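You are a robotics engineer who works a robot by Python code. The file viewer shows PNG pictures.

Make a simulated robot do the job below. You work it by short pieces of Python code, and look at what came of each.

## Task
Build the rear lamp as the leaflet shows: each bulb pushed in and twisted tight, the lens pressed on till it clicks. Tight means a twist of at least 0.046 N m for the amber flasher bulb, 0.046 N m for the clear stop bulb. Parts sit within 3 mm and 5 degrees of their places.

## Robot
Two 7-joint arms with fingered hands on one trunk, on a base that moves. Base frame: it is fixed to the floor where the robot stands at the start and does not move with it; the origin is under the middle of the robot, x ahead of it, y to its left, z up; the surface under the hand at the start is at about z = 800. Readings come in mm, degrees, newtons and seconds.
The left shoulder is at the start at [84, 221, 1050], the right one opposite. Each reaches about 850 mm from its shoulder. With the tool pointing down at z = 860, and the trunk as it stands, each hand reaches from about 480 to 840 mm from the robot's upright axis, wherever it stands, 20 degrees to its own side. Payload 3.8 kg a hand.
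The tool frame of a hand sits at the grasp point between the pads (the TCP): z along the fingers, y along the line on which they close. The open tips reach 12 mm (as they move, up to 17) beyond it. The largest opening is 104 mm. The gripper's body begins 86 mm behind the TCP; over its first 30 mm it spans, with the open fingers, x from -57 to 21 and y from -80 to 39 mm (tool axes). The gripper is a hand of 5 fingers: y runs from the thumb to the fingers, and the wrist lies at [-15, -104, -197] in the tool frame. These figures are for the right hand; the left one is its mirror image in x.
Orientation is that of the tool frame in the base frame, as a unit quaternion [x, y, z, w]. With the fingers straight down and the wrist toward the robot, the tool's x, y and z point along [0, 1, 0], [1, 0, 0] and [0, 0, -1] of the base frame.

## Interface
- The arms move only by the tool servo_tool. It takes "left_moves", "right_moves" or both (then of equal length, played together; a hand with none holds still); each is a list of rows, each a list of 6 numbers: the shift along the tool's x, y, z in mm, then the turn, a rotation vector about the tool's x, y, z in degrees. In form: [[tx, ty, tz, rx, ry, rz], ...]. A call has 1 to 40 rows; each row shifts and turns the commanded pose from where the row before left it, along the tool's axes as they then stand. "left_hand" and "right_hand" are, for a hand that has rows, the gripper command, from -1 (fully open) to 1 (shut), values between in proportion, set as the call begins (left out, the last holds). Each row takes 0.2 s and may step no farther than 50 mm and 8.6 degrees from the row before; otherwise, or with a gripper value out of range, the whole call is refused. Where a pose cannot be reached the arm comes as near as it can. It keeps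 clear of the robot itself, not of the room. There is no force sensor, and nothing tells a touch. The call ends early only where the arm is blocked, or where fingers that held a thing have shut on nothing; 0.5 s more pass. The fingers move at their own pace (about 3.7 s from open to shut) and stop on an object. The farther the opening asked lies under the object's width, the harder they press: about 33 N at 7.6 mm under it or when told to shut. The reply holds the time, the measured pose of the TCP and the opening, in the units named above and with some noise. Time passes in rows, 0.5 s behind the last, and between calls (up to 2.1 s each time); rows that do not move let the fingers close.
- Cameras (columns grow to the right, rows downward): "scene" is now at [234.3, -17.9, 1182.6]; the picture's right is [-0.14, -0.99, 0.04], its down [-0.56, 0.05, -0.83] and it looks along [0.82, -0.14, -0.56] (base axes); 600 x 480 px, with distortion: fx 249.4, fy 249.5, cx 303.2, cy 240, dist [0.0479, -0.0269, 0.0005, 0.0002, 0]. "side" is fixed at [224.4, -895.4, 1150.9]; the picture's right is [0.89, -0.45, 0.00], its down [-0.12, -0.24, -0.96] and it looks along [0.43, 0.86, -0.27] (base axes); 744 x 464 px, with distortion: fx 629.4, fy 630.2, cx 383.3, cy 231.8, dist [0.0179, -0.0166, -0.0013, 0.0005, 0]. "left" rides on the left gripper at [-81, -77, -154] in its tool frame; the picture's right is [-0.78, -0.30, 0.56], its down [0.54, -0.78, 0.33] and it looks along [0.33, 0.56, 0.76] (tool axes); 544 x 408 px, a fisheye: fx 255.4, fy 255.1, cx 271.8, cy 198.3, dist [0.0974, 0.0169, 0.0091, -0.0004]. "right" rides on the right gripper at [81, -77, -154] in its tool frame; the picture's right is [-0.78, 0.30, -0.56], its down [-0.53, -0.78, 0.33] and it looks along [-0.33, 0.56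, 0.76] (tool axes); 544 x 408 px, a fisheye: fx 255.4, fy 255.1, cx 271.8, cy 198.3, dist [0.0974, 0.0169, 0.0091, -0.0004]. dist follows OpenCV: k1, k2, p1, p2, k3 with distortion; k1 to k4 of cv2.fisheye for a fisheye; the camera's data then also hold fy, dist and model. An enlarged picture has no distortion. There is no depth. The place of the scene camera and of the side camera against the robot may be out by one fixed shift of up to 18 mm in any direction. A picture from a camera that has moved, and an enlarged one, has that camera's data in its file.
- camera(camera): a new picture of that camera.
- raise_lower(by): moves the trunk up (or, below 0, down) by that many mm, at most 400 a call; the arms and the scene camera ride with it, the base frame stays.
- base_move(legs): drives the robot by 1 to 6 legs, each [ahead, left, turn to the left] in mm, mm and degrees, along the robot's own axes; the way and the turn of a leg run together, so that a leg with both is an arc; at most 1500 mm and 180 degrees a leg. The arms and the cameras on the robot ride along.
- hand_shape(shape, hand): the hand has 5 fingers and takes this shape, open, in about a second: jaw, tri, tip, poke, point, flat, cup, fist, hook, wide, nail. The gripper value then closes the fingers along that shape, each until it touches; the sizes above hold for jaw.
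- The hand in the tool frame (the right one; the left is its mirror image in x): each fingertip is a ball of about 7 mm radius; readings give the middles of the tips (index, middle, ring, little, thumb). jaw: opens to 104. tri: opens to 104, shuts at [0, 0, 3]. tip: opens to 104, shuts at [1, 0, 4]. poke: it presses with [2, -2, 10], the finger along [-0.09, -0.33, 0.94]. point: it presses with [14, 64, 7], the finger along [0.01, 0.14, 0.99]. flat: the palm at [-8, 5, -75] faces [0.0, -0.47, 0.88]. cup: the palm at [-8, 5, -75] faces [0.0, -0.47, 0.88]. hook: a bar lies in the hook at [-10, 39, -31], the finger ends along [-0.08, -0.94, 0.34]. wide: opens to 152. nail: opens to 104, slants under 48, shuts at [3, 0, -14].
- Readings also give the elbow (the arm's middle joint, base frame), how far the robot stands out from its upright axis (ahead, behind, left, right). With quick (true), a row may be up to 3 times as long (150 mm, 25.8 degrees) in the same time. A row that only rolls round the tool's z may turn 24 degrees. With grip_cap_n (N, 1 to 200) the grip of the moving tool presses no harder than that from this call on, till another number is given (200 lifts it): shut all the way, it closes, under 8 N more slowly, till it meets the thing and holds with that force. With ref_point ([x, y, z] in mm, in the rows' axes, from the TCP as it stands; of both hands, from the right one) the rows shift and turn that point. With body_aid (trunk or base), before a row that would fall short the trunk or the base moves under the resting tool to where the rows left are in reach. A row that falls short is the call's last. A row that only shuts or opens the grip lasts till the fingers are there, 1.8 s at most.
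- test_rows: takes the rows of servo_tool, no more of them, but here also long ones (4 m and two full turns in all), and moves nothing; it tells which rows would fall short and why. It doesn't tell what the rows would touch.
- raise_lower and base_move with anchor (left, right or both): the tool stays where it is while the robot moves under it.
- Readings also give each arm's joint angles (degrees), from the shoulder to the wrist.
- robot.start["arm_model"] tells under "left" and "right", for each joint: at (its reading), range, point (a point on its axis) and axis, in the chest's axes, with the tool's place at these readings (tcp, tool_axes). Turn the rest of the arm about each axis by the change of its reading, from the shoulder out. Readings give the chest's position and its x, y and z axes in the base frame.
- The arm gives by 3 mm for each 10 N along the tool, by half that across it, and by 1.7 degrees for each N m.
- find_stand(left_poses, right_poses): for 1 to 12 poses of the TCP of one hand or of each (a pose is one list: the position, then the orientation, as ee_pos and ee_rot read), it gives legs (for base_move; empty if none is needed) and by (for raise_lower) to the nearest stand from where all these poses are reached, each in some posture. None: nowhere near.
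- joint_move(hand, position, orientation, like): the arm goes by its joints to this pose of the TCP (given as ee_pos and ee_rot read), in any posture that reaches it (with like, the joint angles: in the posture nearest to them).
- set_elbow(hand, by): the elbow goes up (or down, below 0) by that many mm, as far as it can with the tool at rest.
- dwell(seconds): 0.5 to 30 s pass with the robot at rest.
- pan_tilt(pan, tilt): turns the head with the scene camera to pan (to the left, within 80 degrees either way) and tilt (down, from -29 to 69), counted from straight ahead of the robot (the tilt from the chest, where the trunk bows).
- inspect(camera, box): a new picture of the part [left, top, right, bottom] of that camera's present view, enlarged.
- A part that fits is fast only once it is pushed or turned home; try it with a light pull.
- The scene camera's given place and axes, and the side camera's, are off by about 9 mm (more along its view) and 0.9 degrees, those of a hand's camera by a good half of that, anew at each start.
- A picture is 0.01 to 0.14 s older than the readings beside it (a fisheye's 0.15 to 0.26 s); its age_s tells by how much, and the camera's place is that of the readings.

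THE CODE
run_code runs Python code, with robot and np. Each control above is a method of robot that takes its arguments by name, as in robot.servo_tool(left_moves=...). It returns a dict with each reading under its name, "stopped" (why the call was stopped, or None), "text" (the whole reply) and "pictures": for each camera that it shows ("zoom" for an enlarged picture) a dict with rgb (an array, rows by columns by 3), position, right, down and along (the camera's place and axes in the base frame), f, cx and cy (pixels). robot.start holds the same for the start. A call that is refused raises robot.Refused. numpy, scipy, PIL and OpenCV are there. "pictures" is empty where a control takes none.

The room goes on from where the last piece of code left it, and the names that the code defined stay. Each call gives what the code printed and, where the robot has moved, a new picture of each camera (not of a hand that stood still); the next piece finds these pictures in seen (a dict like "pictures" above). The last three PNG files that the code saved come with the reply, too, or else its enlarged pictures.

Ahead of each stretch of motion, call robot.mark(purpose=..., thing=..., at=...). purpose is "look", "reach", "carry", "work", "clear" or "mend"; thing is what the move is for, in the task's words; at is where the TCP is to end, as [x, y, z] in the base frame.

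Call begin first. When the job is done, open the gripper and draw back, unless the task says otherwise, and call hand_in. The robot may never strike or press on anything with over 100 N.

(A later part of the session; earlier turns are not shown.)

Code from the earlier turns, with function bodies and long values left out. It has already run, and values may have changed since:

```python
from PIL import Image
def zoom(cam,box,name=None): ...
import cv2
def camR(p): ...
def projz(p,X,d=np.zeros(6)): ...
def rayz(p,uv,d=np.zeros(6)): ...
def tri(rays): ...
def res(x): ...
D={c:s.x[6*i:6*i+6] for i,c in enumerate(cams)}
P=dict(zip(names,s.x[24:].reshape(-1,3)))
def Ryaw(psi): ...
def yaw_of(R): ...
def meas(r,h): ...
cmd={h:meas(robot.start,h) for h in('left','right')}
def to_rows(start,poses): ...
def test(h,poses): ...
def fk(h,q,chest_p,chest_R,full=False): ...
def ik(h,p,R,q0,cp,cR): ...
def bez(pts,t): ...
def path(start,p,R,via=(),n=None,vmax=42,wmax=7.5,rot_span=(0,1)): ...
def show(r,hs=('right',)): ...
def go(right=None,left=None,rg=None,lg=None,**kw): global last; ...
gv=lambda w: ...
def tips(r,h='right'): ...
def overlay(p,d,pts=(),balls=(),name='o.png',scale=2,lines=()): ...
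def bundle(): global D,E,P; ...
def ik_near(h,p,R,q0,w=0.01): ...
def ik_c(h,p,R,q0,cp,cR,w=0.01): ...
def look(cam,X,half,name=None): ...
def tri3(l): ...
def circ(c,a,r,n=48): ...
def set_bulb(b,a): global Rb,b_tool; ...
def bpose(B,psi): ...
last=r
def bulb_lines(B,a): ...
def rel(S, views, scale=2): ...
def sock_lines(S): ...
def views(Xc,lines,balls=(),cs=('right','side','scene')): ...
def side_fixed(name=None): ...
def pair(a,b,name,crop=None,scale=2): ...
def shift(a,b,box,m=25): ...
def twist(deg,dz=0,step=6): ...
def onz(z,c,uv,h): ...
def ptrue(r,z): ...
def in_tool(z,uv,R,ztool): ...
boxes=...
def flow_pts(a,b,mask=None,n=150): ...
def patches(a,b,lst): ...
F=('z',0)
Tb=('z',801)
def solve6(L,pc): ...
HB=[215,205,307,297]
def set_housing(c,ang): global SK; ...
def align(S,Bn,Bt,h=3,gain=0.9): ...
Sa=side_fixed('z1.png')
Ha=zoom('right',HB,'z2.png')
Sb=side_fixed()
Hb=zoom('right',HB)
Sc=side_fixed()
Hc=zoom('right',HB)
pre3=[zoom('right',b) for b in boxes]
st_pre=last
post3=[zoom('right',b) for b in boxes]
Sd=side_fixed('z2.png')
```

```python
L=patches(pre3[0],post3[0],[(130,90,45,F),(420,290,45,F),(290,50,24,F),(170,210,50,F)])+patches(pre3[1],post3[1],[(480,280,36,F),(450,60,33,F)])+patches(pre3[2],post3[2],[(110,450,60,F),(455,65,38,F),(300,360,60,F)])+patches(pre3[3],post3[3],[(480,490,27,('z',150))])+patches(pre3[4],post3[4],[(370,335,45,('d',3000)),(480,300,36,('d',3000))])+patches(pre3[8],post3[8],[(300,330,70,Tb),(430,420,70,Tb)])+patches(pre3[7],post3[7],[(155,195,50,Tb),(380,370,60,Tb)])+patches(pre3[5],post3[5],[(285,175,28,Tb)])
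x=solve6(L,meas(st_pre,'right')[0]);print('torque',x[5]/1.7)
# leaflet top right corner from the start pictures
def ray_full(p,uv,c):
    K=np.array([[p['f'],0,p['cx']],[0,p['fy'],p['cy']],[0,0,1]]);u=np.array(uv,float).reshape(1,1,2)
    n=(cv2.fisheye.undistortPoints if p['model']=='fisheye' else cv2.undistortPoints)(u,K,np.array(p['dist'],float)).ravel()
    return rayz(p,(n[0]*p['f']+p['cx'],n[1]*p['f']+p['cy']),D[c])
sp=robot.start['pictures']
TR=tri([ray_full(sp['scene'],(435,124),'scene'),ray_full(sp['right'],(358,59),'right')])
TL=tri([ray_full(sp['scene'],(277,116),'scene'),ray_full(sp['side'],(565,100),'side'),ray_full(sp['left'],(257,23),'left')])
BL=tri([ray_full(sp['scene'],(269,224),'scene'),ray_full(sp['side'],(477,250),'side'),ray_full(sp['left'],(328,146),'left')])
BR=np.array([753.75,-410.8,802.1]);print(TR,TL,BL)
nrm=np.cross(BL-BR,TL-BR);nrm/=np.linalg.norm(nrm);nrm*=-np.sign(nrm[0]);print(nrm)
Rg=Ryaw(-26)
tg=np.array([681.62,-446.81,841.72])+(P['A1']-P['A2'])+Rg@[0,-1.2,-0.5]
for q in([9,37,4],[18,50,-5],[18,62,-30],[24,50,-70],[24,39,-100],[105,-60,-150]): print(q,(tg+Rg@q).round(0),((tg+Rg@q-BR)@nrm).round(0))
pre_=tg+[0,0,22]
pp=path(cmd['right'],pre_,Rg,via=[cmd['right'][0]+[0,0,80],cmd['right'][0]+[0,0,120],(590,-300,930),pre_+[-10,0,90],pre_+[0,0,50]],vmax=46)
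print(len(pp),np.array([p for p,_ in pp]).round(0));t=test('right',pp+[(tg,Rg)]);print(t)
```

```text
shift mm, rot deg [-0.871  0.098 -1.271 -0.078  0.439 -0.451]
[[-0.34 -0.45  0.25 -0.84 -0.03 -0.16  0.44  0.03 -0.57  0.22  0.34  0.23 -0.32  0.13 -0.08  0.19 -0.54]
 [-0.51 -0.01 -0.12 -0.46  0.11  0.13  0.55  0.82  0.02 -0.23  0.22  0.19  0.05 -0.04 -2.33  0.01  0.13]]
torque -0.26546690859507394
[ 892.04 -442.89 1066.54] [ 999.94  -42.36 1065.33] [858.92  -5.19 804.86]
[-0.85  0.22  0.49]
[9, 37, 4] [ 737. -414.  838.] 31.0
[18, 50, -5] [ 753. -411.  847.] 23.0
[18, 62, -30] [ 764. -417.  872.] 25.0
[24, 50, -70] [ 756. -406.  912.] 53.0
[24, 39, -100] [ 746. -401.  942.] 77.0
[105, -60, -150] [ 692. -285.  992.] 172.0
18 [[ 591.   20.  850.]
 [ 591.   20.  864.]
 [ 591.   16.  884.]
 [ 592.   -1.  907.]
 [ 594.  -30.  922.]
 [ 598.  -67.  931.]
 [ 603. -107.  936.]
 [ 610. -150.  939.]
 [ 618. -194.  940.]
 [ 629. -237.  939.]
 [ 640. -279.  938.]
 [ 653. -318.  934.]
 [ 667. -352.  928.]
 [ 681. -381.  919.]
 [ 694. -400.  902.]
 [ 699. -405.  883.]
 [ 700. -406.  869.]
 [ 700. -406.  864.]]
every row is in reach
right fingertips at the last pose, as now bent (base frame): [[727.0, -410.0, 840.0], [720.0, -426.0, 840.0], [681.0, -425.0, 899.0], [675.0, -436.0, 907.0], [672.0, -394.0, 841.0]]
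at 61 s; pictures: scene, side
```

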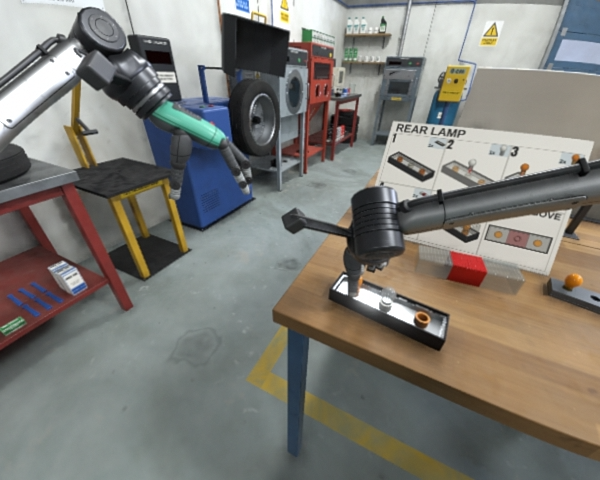

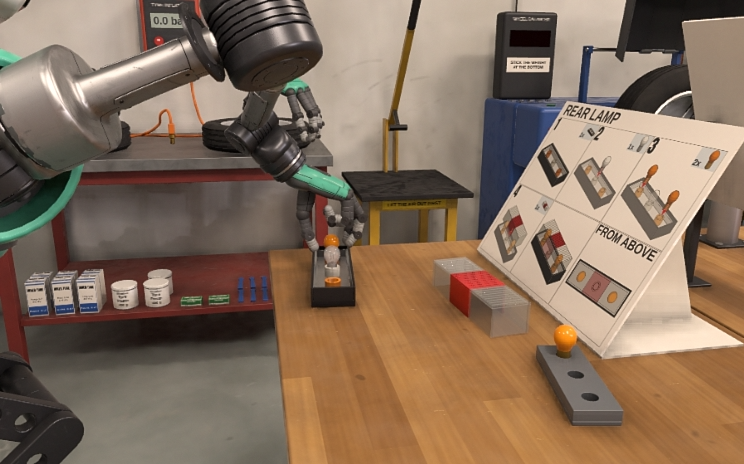

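```python
robot.mark(purpose='reach',thing='amber flasher bulb',at=[float(v) for v in tg])
r=go(pp)
Ha1=zoom('right',HB)
T=tips(r);bl=[(T[i],7) for i in (0,1,4)]+[(P['A1'],12.6)]
overlay(Ha1,D['right'],balls=bl,name='z1.png')
Sa1=look('side',P['A1']+[0,0,5],62);overlay(Sa1,D['side'],balls=bl,name='z2.png')
print(ptrue(r,Ha1),projz(Sa1,P['A1']+[0,0,1],D['side'])-projz(Sa1,P['A1'],D['side']),projz(Sa1,P['A1']+Rg[:,1],D['side'])-projz(Sa1,P['A1'],D['side']))
```

```text
t 64.8 stopped None chest [42.1, 14.4, 1058.7]
right pos [ 698.1 -405.7  866.5] cmd [ 700.06 -405.71  864.25] yaw -25.7 rot err [-0.   -0.   -0.33] gap 41.9 
 tips [[9.0, 26.5, 4.4], [-8.4, 27.8, 4.0], [-25.2, -7.2, -55.3], [-37.6, -8.0, -61.8], [-1.1, -29.3, 3.3]] 
 q [-22.5, 93.3, 37.4, 88.0, 65.1, -64.2, 50.2]
(array([ 698.1, -405.7,  866.5]), array([ 700.31, -405.06,  866.9 ])) [ 0.45 -4.96] [5.39 0.  ]
at 65 s; pictures: scene, right, side, z1.png, z2.png
```

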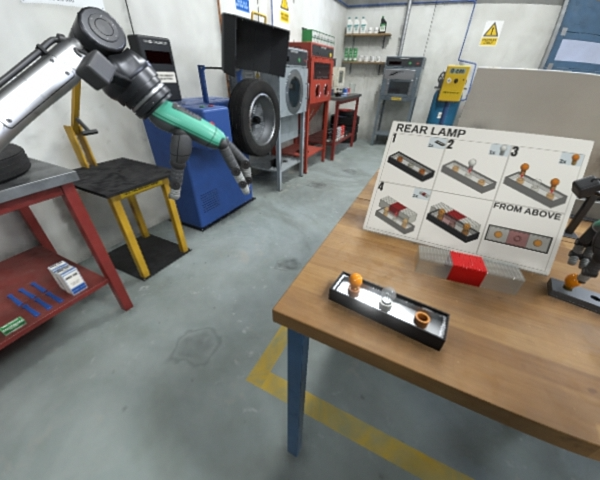

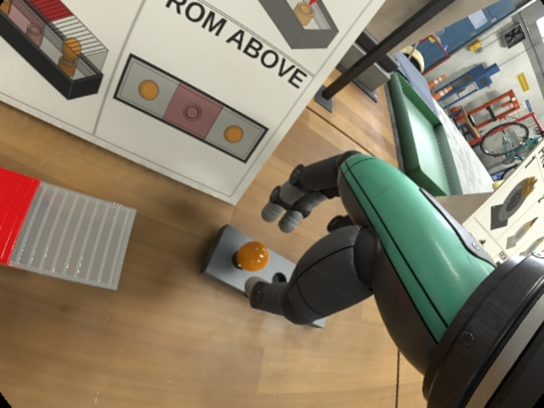

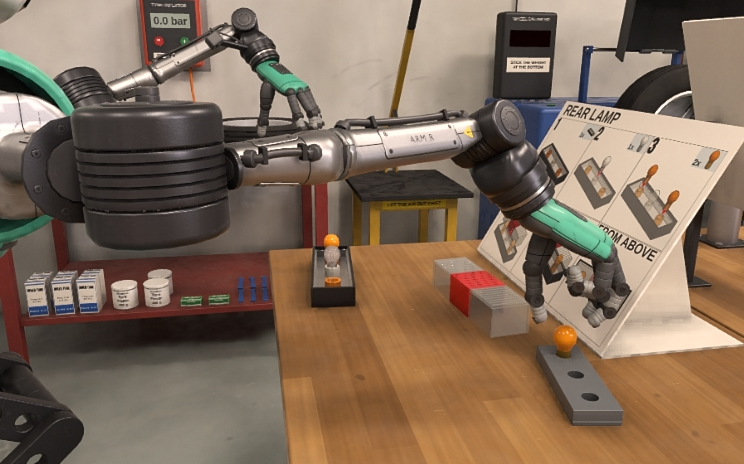

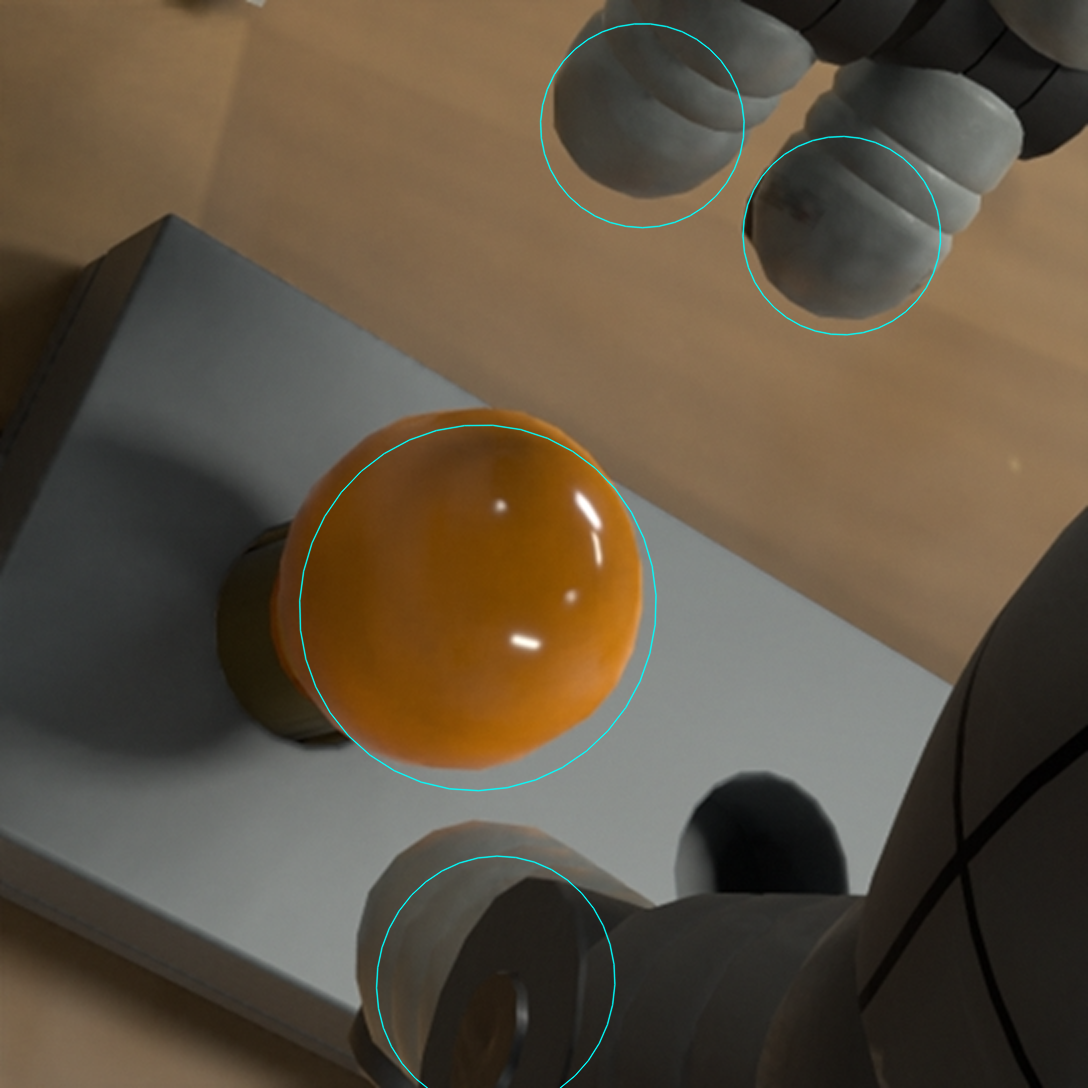

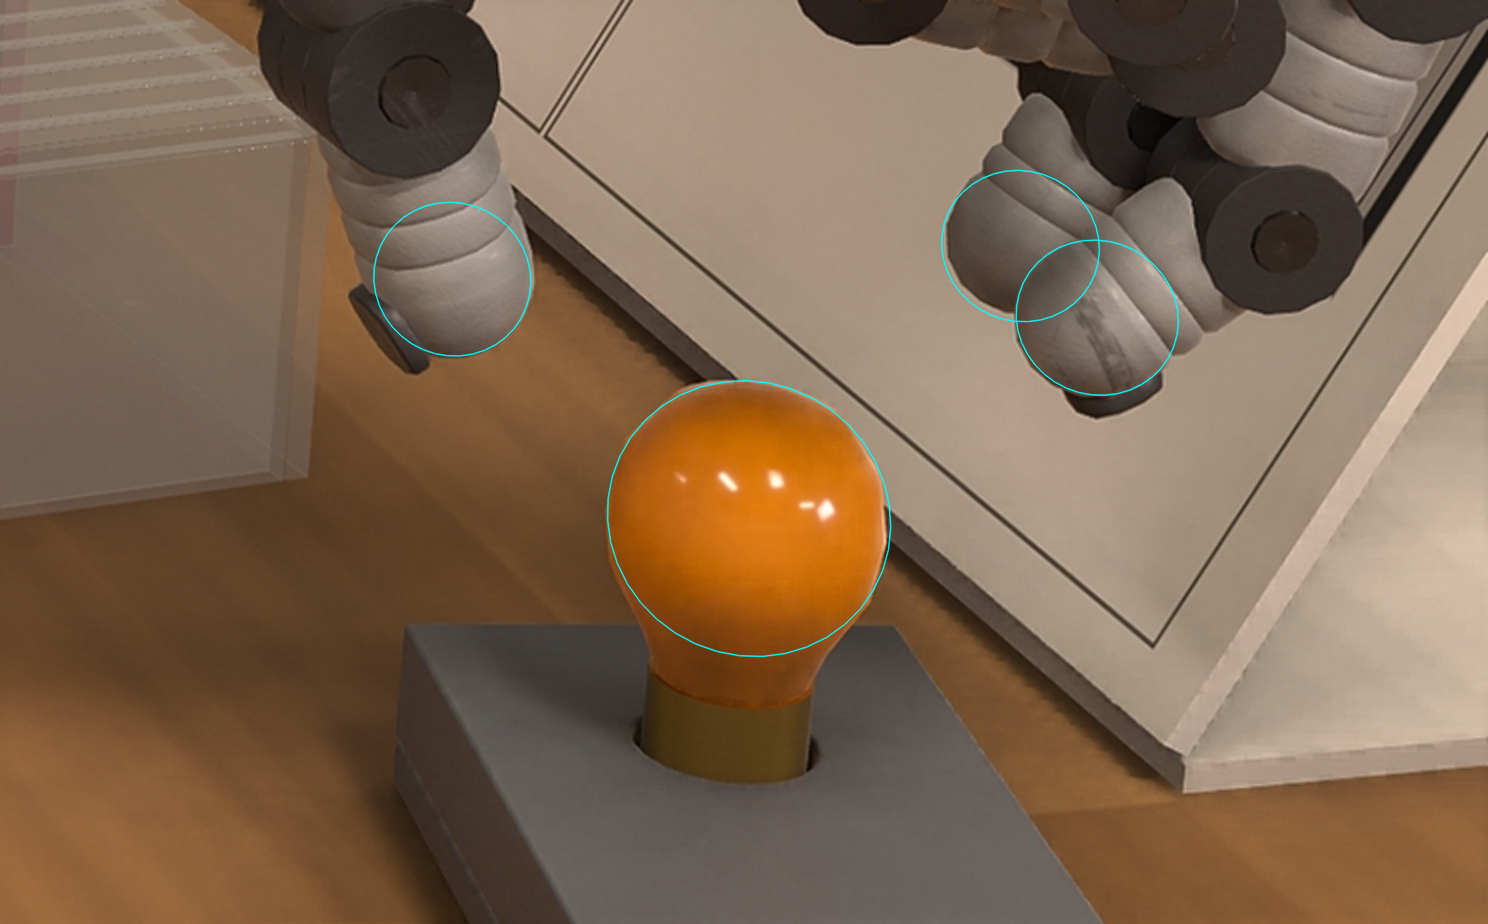

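```python
ZLh=look('left',P['S2'],55,'z1.png');ZCh=look('scene',P['S2'],70,'z2.png');ZSh=side_fixed('z3.png')
```

```text
at 65 s; pictures: z1.png, z2.png, z3.png
```

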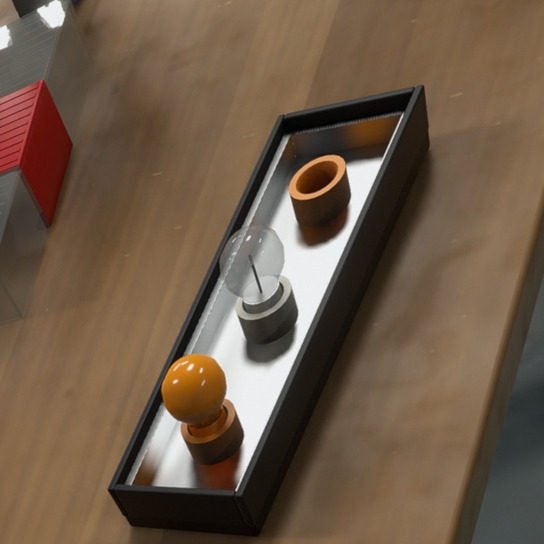

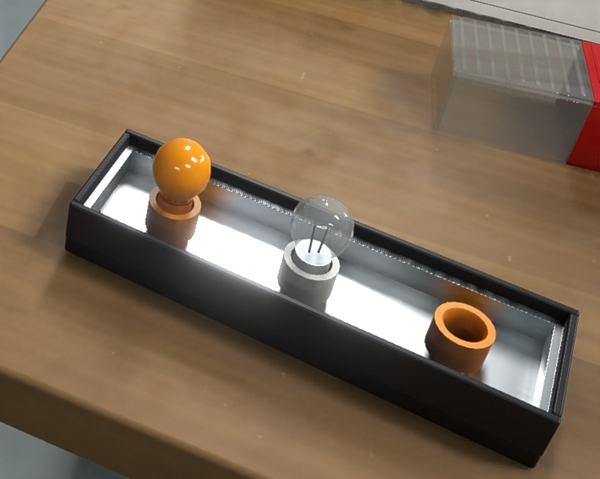

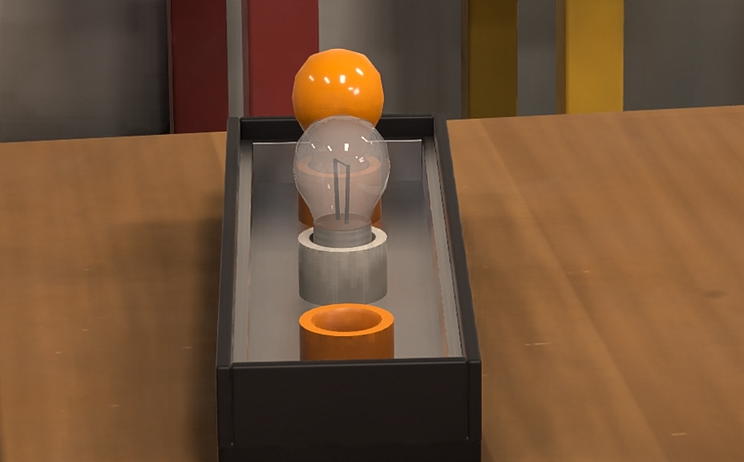

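```python
s3=tri3([(ZLh,'left',(317.5,177.5)),(ZCh,'scene',(464.5,324.5)),(ZSh,'side',(346.5,320))])
s2=tri3([(ZLh,'left',(263.5,296)),(ZCh,'scene',(311.5,260)),(ZSh,'side',(343,238))])
print(s2,s3)
Rm=meas(last,'right')[1]
now=in_tool(Ha1,(230.5,294),Rm,27.9);want=in_tool(Ha1,(322,267),Rm,4.5);print(now,want)
d=now-want;d[1]=(d[1]+0.7)/2;d[0]+=0.5
p,R=cmd['right'];tg=p+R@d
r=go(path(cmd['right'],tg,R,via=[tg+[0,0,10]],n=4))
Ha1b=zoom('right',HB,'z1.png');Sa1b=look('side',P['A1']+[0,0,5],62,'z2.png')
```

```text
res [0.51, 0.77, 0.32]
  res [0.72, 1.08, 0.44]
[565.06 -42.02 828.29] [542.97 -99.43 828.37]
[-2.71 -1.38 27.9 ] [-2.84 -1.39  4.5 ]
t 65.9 stopped None chest [42.2, 14.4, 1058.6]
right pos [ 698.8 -404.3  841.9] cmd [ 700.65 -405.3   840.85] yaw -25.7 rot err [-0.   -0.   -0.33] gap 41.9 
 tips [[9.0, 26.5, 4.4], [-8.4, 27.8, 4.0], [-25.2, -7.2, -55.3], [-37.6, -8.0, -61.8], [-1.1, -29.3, 3.3]] 
 q [-24.5, 93.8, 35.3, 87.9, 64.4, -60.6, 52.5]
at 66 s; pictures: scene, right, side, z1.png, z2.png
```

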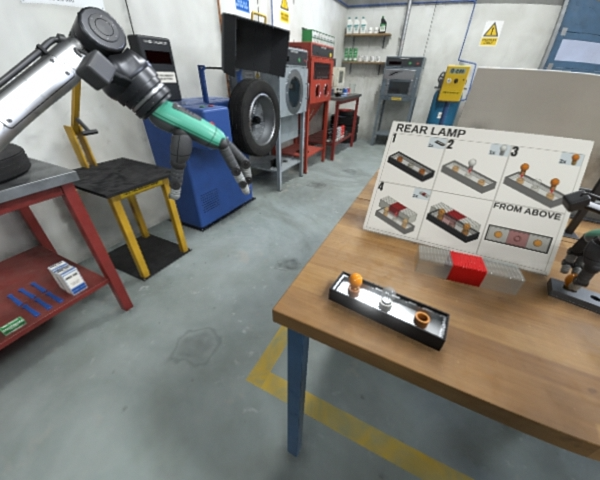

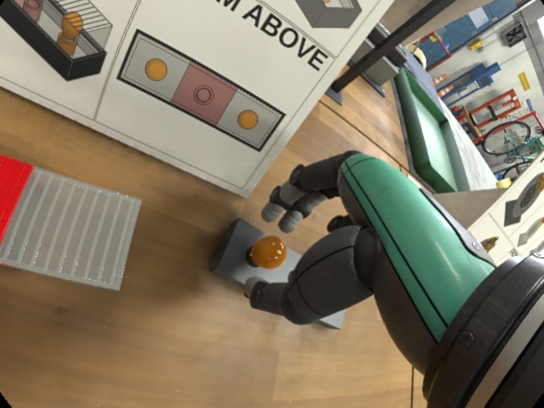

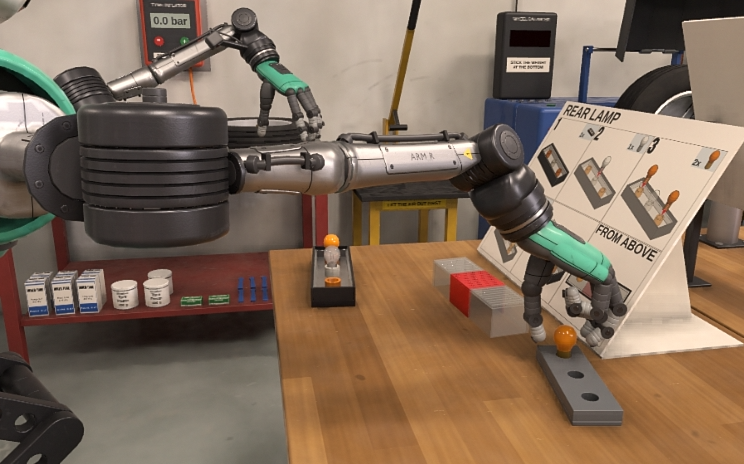

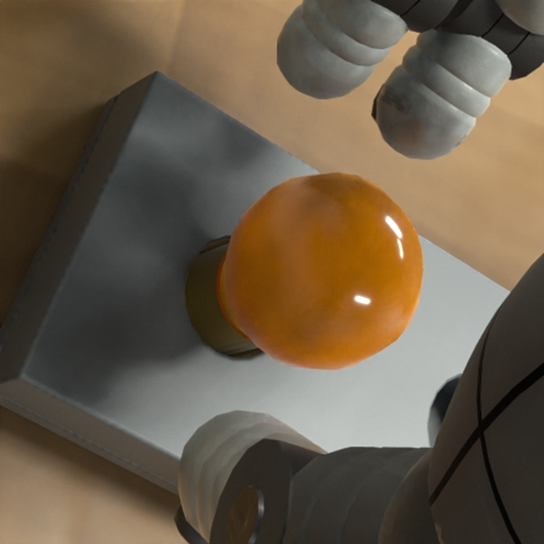

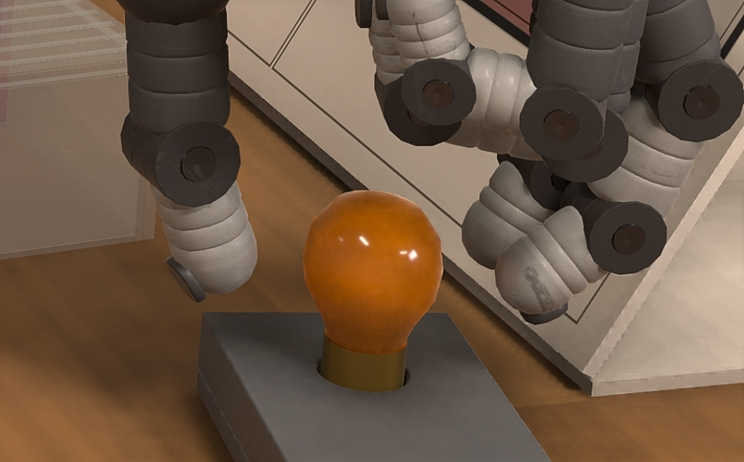

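```python
r=go([cmd['right']],rg=1,grip_cap_n=12)
Ha1c=zoom('right',HB);Sa1c=look('side',P['A1']+[0,0,5],62)
pair(Ha1b,Ha1c,'z1.png',None,1.3);pair(Sa1b,Sa1c,'z2.png',None,1)
```

```text
t 68.0 stopped None chest [42.1, 14.5, 1058.6]
right pos [ 699.  -404.2  841.9] cmd [ 700.65 -405.3   840.85] yaw -25.7 rot err [-0.   -0.   -0.33] gap 16.9 
 tips [[9.5, 10.7, 4.0], [-8.6, 17.8, 4.2], [-25.1, -7.1, -59.5], [-35.2, -8.2, -66.3], [0.0, -18.2, 2.6]] 
 q [-24.6, 93.8, 35.3, 87.9, 64.5, -60.6, 52.5]
at 68 s; pictures: scene, right, side, z1.png, z2.png
```

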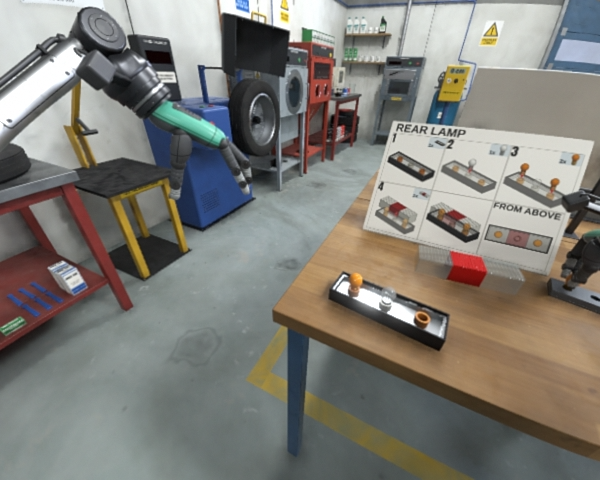

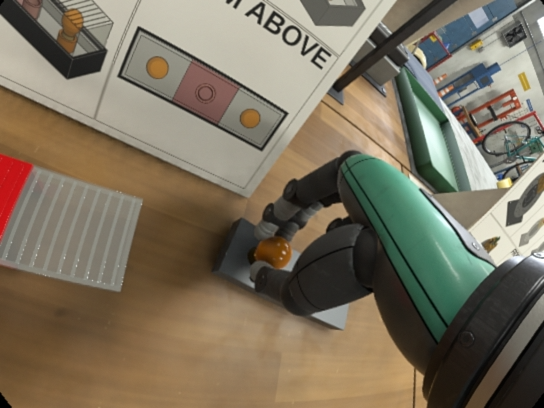

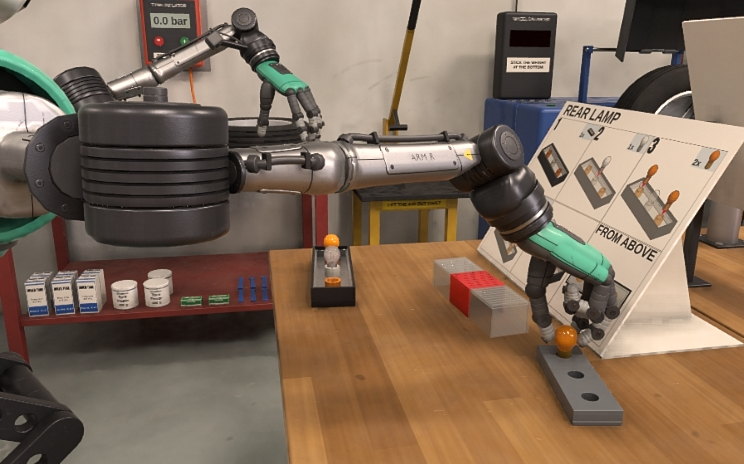

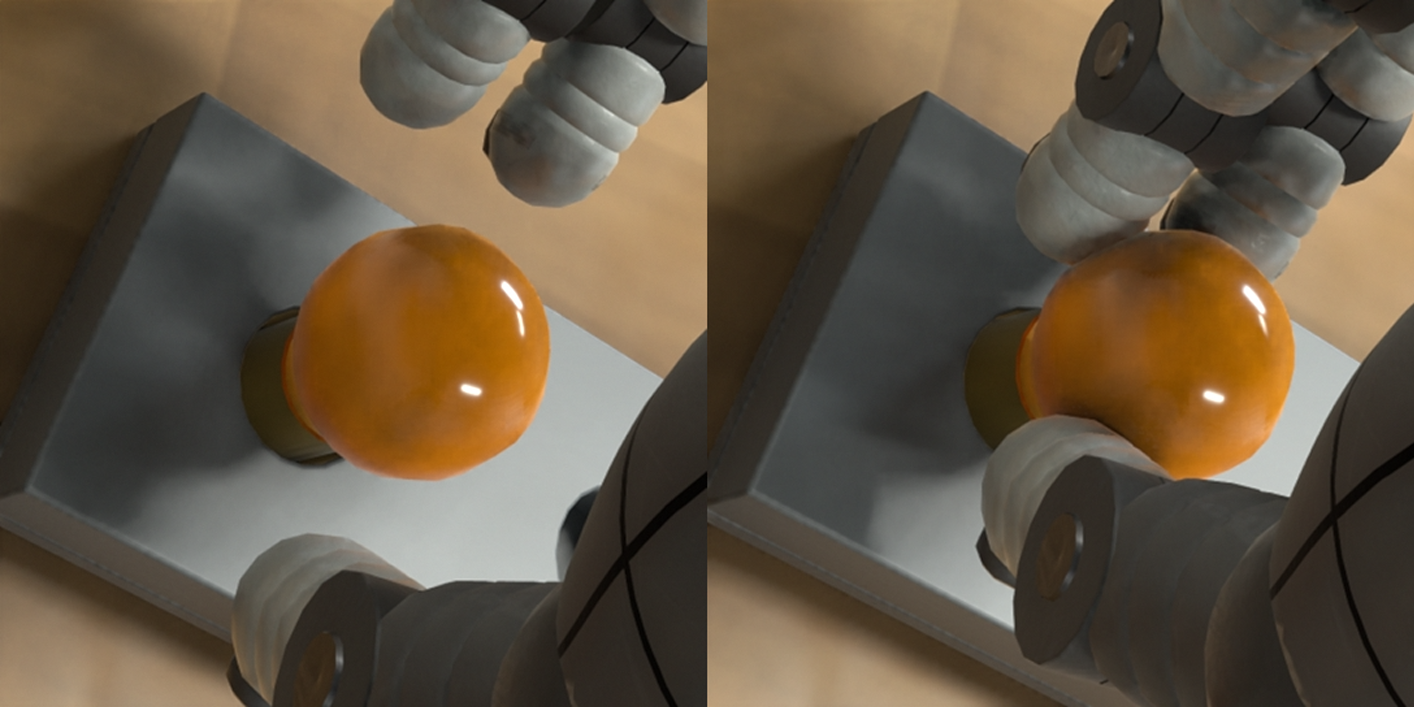

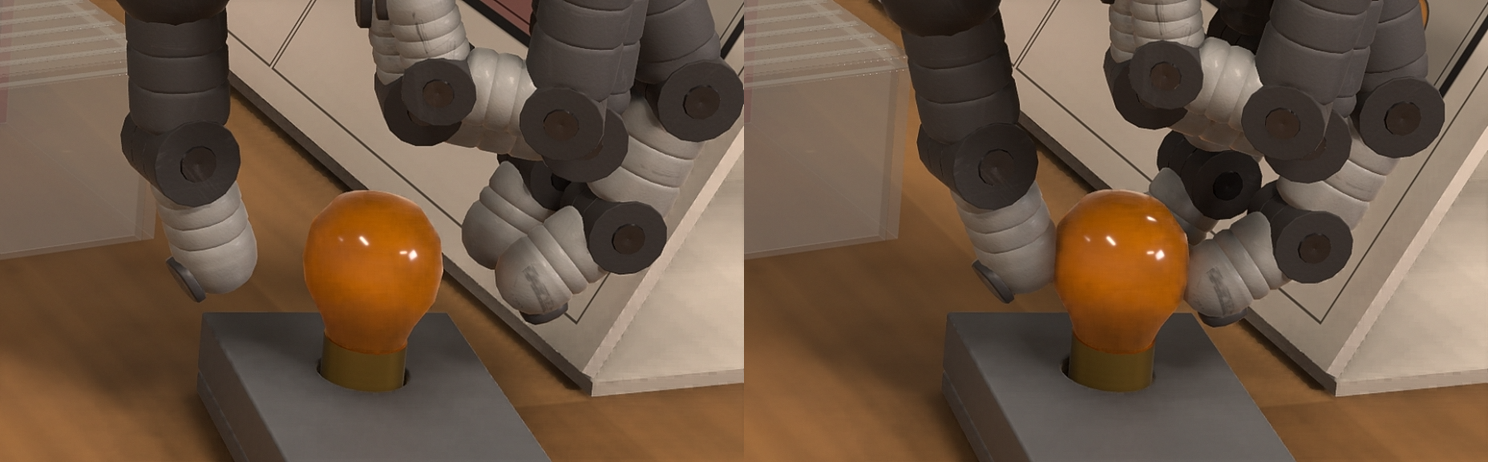

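```python
p,R=cmd['right'];q=p+R@[-2.3,0,0]
robot.mark(purpose='mend',thing='amber flasher bulb',at=[float(v) for v in q])
r=go([(p,R)]*4+[((p+q)/2,R),(q,R)],rg=gv(33))
Ha1d=zoom('right',HB,'z1.png');Sa1d=look('side',P['A1']+[0,0,5],62,'z2.png')
```

```text
t 70.4 stopped None chest [42.1, 14.5, 1058.6]
right pos [ 698.8 -405.9  843.1] cmd [ 699.65 -407.37  840.85] yaw -25.7 rot err [-0.   -0.   -0.33] gap 32.5 
 tips [[8.6, 23.2, 4.2], [-8.3, 23.7, 4.4], [-25.2, -7.7, -54.5], [-37.0, -8.1, -61.9], [0.3, -25.5, 3.3]] 
 q [-24.3, 93.4, 35.4, 87.9, 64.4, -60.8, 52.1]
at 70 s; pictures: scene, right, side, z1.png, z2.png
```

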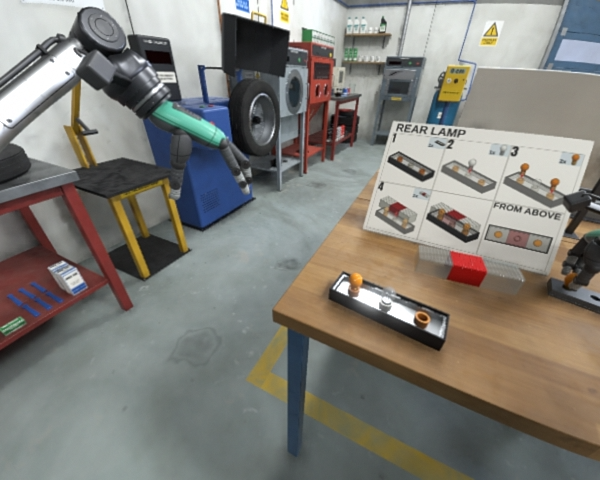

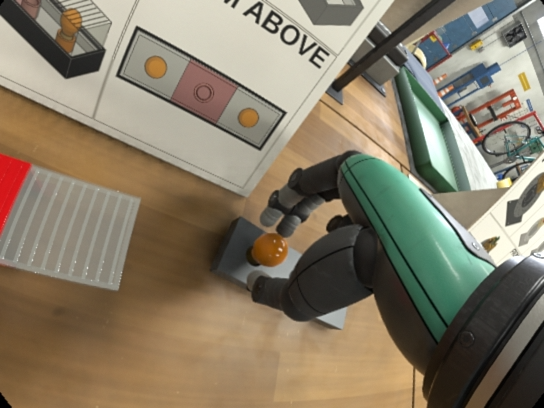

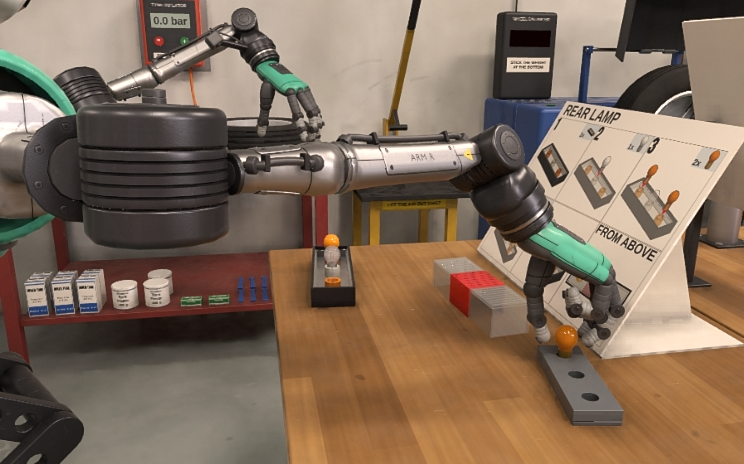

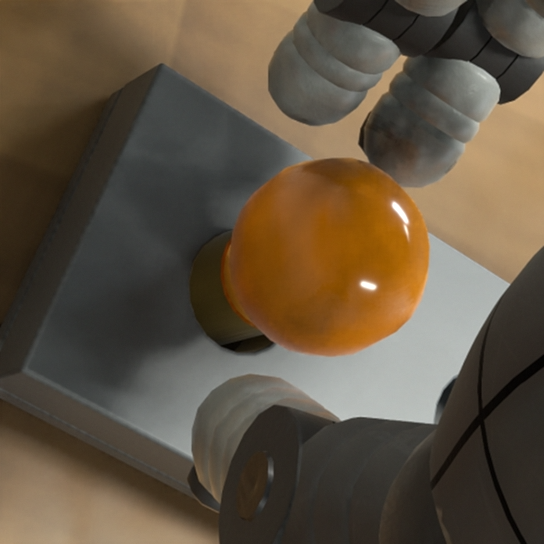

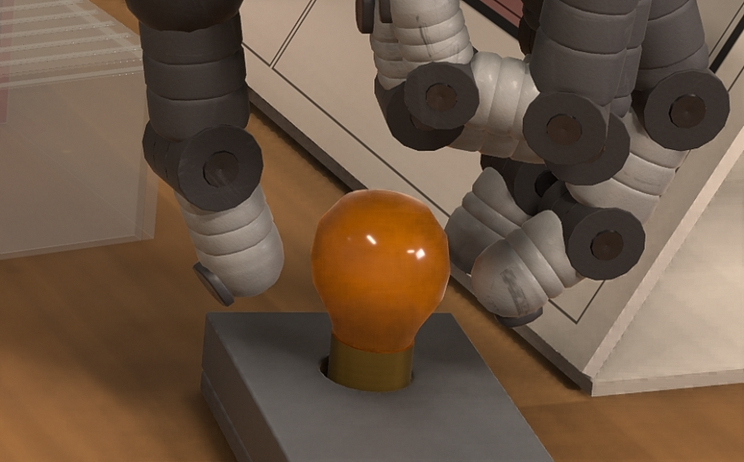

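```python
p,R=cmd['right'];q=p+R@[-2.2,2.3,0]
r=go([(q,R),(q,R)])
Ha1e=zoom('right',HB);Sa1e=look('side',P['A1']+[0,0,5],62)
m=cv2.inRange(cv2.cvtColor(Ha1e['rgb'],cv2.COLOR_RGB2HSV),(8,170,90),(25,255,255));m=cv2.morphologyEx(m,cv2.MORPH_OPEN,np.ones((9,9)))
ys,xs=np.nonzero(m[140:400,200:460]);cx_,cy_=xs.max()+200-100,(ys.min()+ys.max())/2+140;print(cx_,cy_)
if abs(cx_-310)<7 and abs(cy_-264)<8:
    r=go([cmd['right']],rg=1,grip_cap_n=12)
Ha1c=zoom('right',HB);Sa1c=look('side',P['A1']+[0,0,5],62)
pair(Ha1e,Ha1c,'z1.png',None,1.3);pair(Sa1e,Sa1c,'z2.png',None,1)
```

```text
t 71.1 stopped None chest [42.1, 14.5, 1058.6]
right pos [ 699.9 -411.   842. ] cmd [ 700.75 -410.36  840.85] yaw -25.7 rot err [-0.   -0.   -0.33] gap 32.5 
 tips [[8.6, 23.2, 4.2], [-8.3, 23.7, 4.4], [-25.2, -7.7, -54.5], [-37.0, -8.1, -61.9], [0.3, -25.5, 3.3]] 
 q [-24.4, 93.6, 35.3, 87.1, 64.8, -60.4, 51.5]
306 258.0
t 72.6 stopped None chest [42.2, 14.5, 1058.6]
right pos [ 699.9 -410.6  842. ] cmd [ 700.75 -410.36  840.85] yaw -25.7 rot err [-0.   -0.   -0.33] gap 17.7 
 tips [[9.0, 15.5, 4.3], [-9.6, 15.2, 4.6], [-24.2, -7.8, -59.7], [-36.5, -8.6, -66.2], [0.4, -18.1, 3.5]] 
 q [-24.4, 93.6, 35.3, 87.2, 64.7, -60.4, 51.6]
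at 73 s; pictures: scene, right, side, z1.png, z2.png
```

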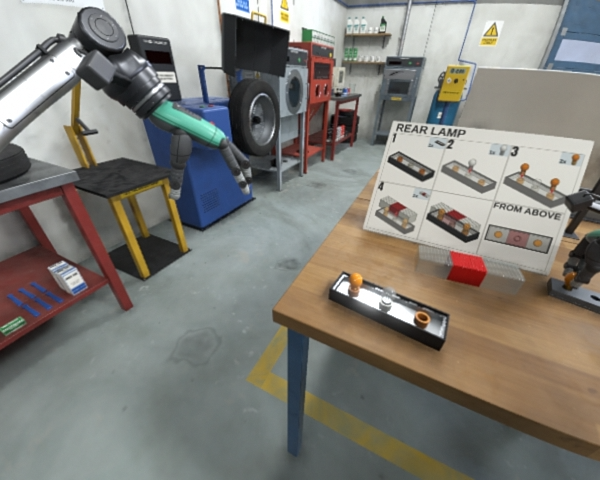

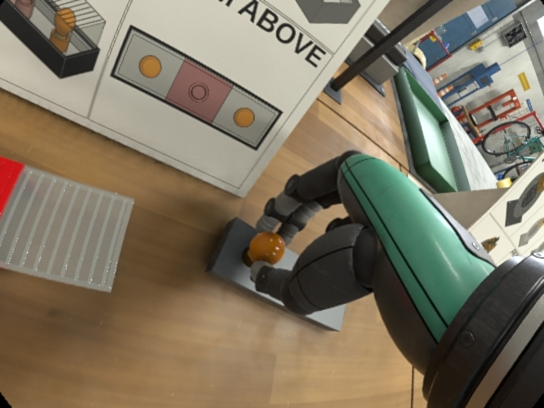

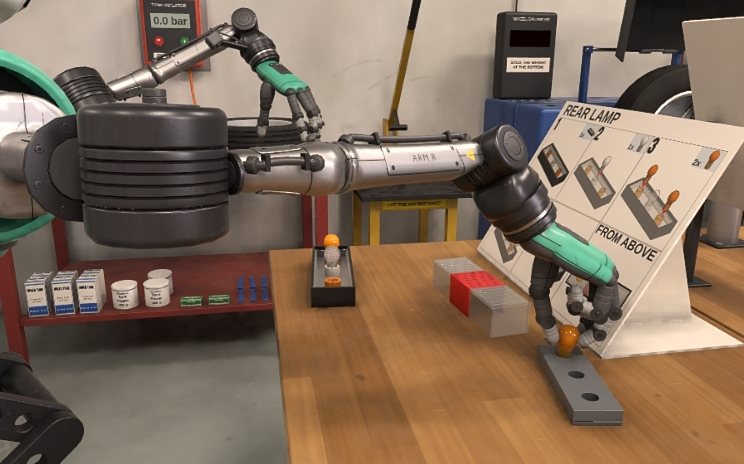

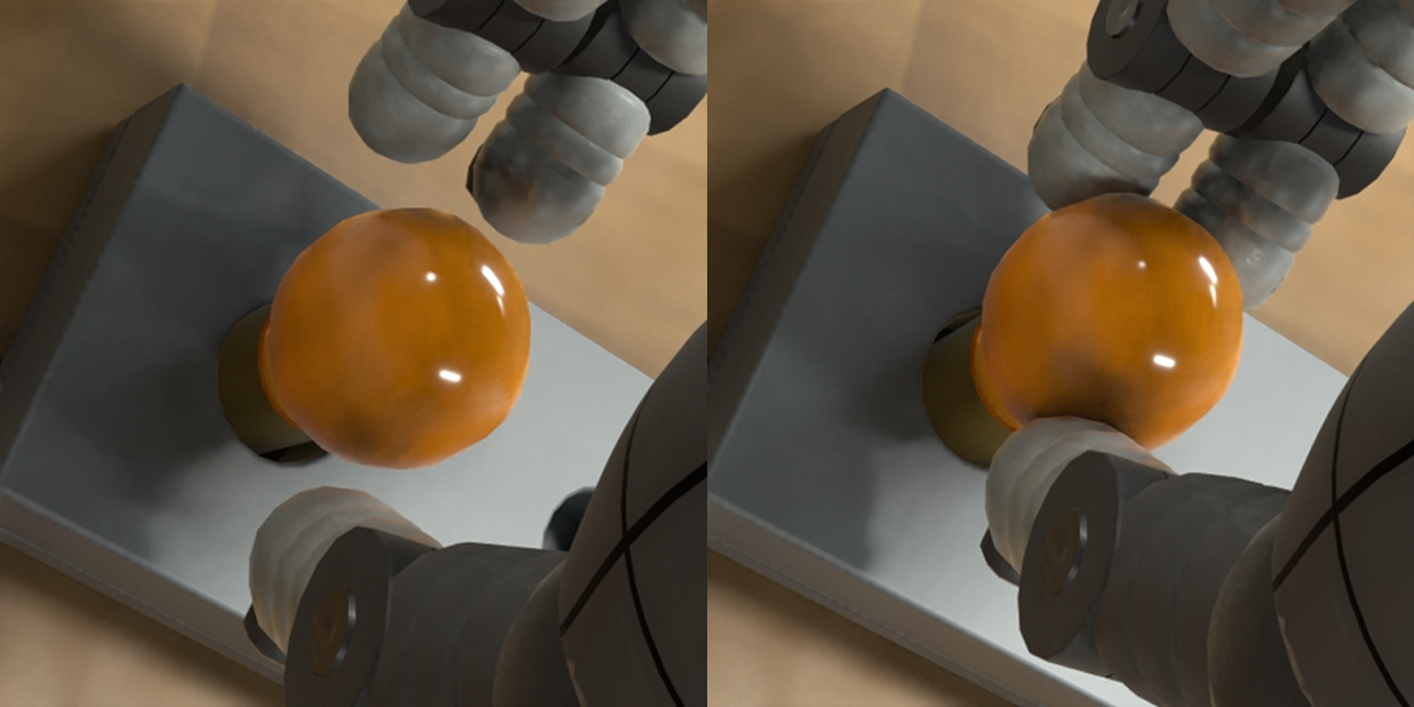

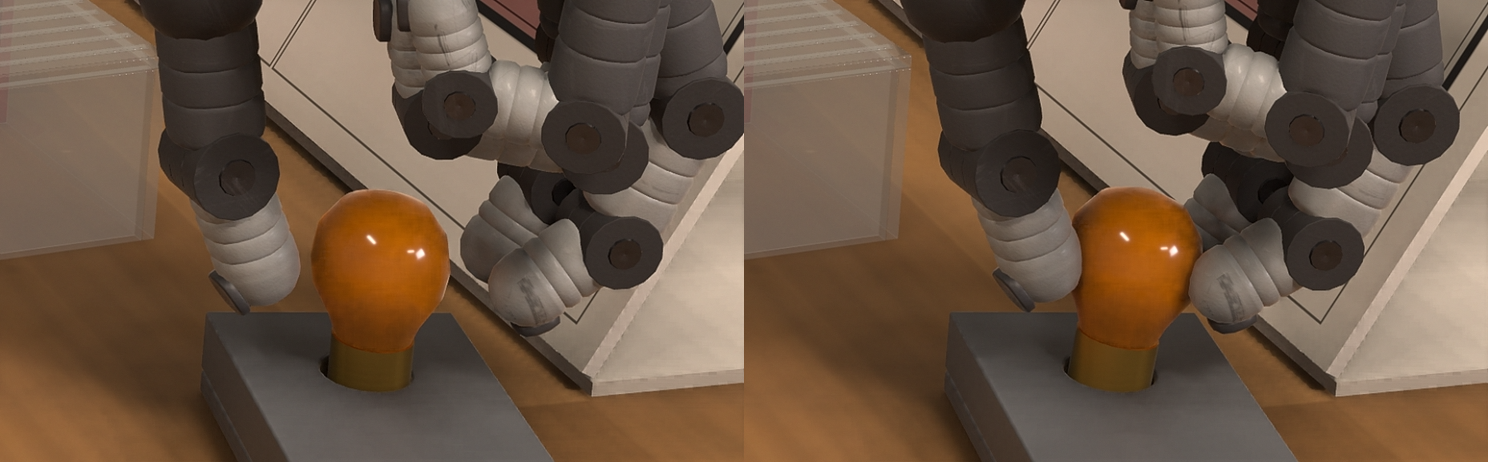

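```python
set_housing((565.8,-40.7),69.0)
set_bulb([0,-3.3,36.3],[-0.01,-0.09,1])
S=SK['S3']
pt,Rt=bpose(S+[1.0,0,18],95)
p,R=cmd['right']
up=[(p+[0,0,z],R) for z in(4,14,30)]
pp=path(up[-1],pt,Rt,via=[p+[-5,0,80],p+[-70,10,110],(550,-250,925),pt+[0,-10,50]],vmax=46,wmax=8.4)
pp=up+pp[1:]
rows=np.array(to_rows(cmd['right'],pp));print(len(pp),np.linalg.norm(rows[:,:3],axis=1).round(0),np.linalg.norm(rows[:,3:],axis=1).max())
hull=np.array([[9,25,4],[18,40,-5],[18,58,-30],[-20,58,-30],[-58,39,-80],[24,50,-70],[24,39,-100],[105,-60,-150]])
print('leaflet clearance',min(((q+hull@Q.T-BR)@nrm).min() for q,Q in pp))
print(np.array([p for p,_ in pp]).round(0).T)
ex=[bpose(S+[0,0,-15],a) for a in range(95,-31,-13)]
t=test('right',pp+ex);print(t)
if t.startswith('every'):
    robot.mark(purpose='carry',thing='amber flasher bulb',at=[float(v) for v in pt-[0,0,33]])
    r=go(pp)
    p,R=meas(r,'right');Bp=p+R@b_tool;ap=R@Rb[:,2];print(Bp-S,ap)
    V=views(S+[0,0,18],bulb_lines(Bp,ap)+sock_lines(S),cs=('right','side','scene'))
    for c in V: print(c,[((projz(V[c],X,D[c])+.5)*2-.5).round(0) for X in(S,Bp,Bp-17.5*ap)])
```

```text
24 [ 4. 10. 16.  9. 11. 15. 18. 20. 23. 25. 26. 27. 27. 27. 27. 26. 25. 23. 21. 18. 15. 11.  7.  2.] 8.231765130388728
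leaflet clearance 27.708398442081986
[[ 701.  701.  701.  699.  695.  686.  674.  660.  645.  631.  617.  603.  592.  581.  572.  564.  558.  553.  549.  547.  546.  545.  545.  545.]
 [-410. -410. -410. -410. -409. -405. -397. -385. -368. -349. -327. -303. -279. -254. -228. -204. -180. -158. -139. -122. -110. -102.  -99.  -98.]
 [ 845.  855.  871.  880.  890.  902.  912.  920.  925.  928.  930.  931.  930.  929.  927.  925.  921.  917.  912.  906.  899.  891.  885.  883.]]
every row is in reach
right fingertips at the last pose, as now bent (base frame): [[560.0, -97.0, 849.0], [553.0, -113.0, 848.0], [520.0, -118.0, 910.0], [515.0, -128.0, 916.0], [525.0, -92.0, 846.0]]
t 77.7 stopped None chest [43.8, 13.9, 1059.0]
right pos [543.5 -98.7 884.5] cmd [545.05 -98.24 882.65] yaw 94.9 rot err [-0.28  0.11  0.07] gap 18.1 
 tips [[8.3, 16.2, 4.2], [-8.1, 14.6, 3.6], [-25.5, -3.9, -66.4], [-37.2, -6.1, -69.5], [-0.7, -16.2, 3.2]] 
 q [-25.8, 106.1, 37.6, 105.5, 138.7, -59.8, -64.6]
[-0.63 -0.29 19.85] [-0.  0. -1.]
right [array([450., 570.]), array([569., 510.]), array([696., 453.])]
side [array([755., 646.]), array([746., 455.]), array([743., 284.])]
scene [array([558., 605.]), array([622., 478.]), array([678., 355.])]
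at 78 s; pictures: scene, right, side, z1.png, z2.png, z3.png
```

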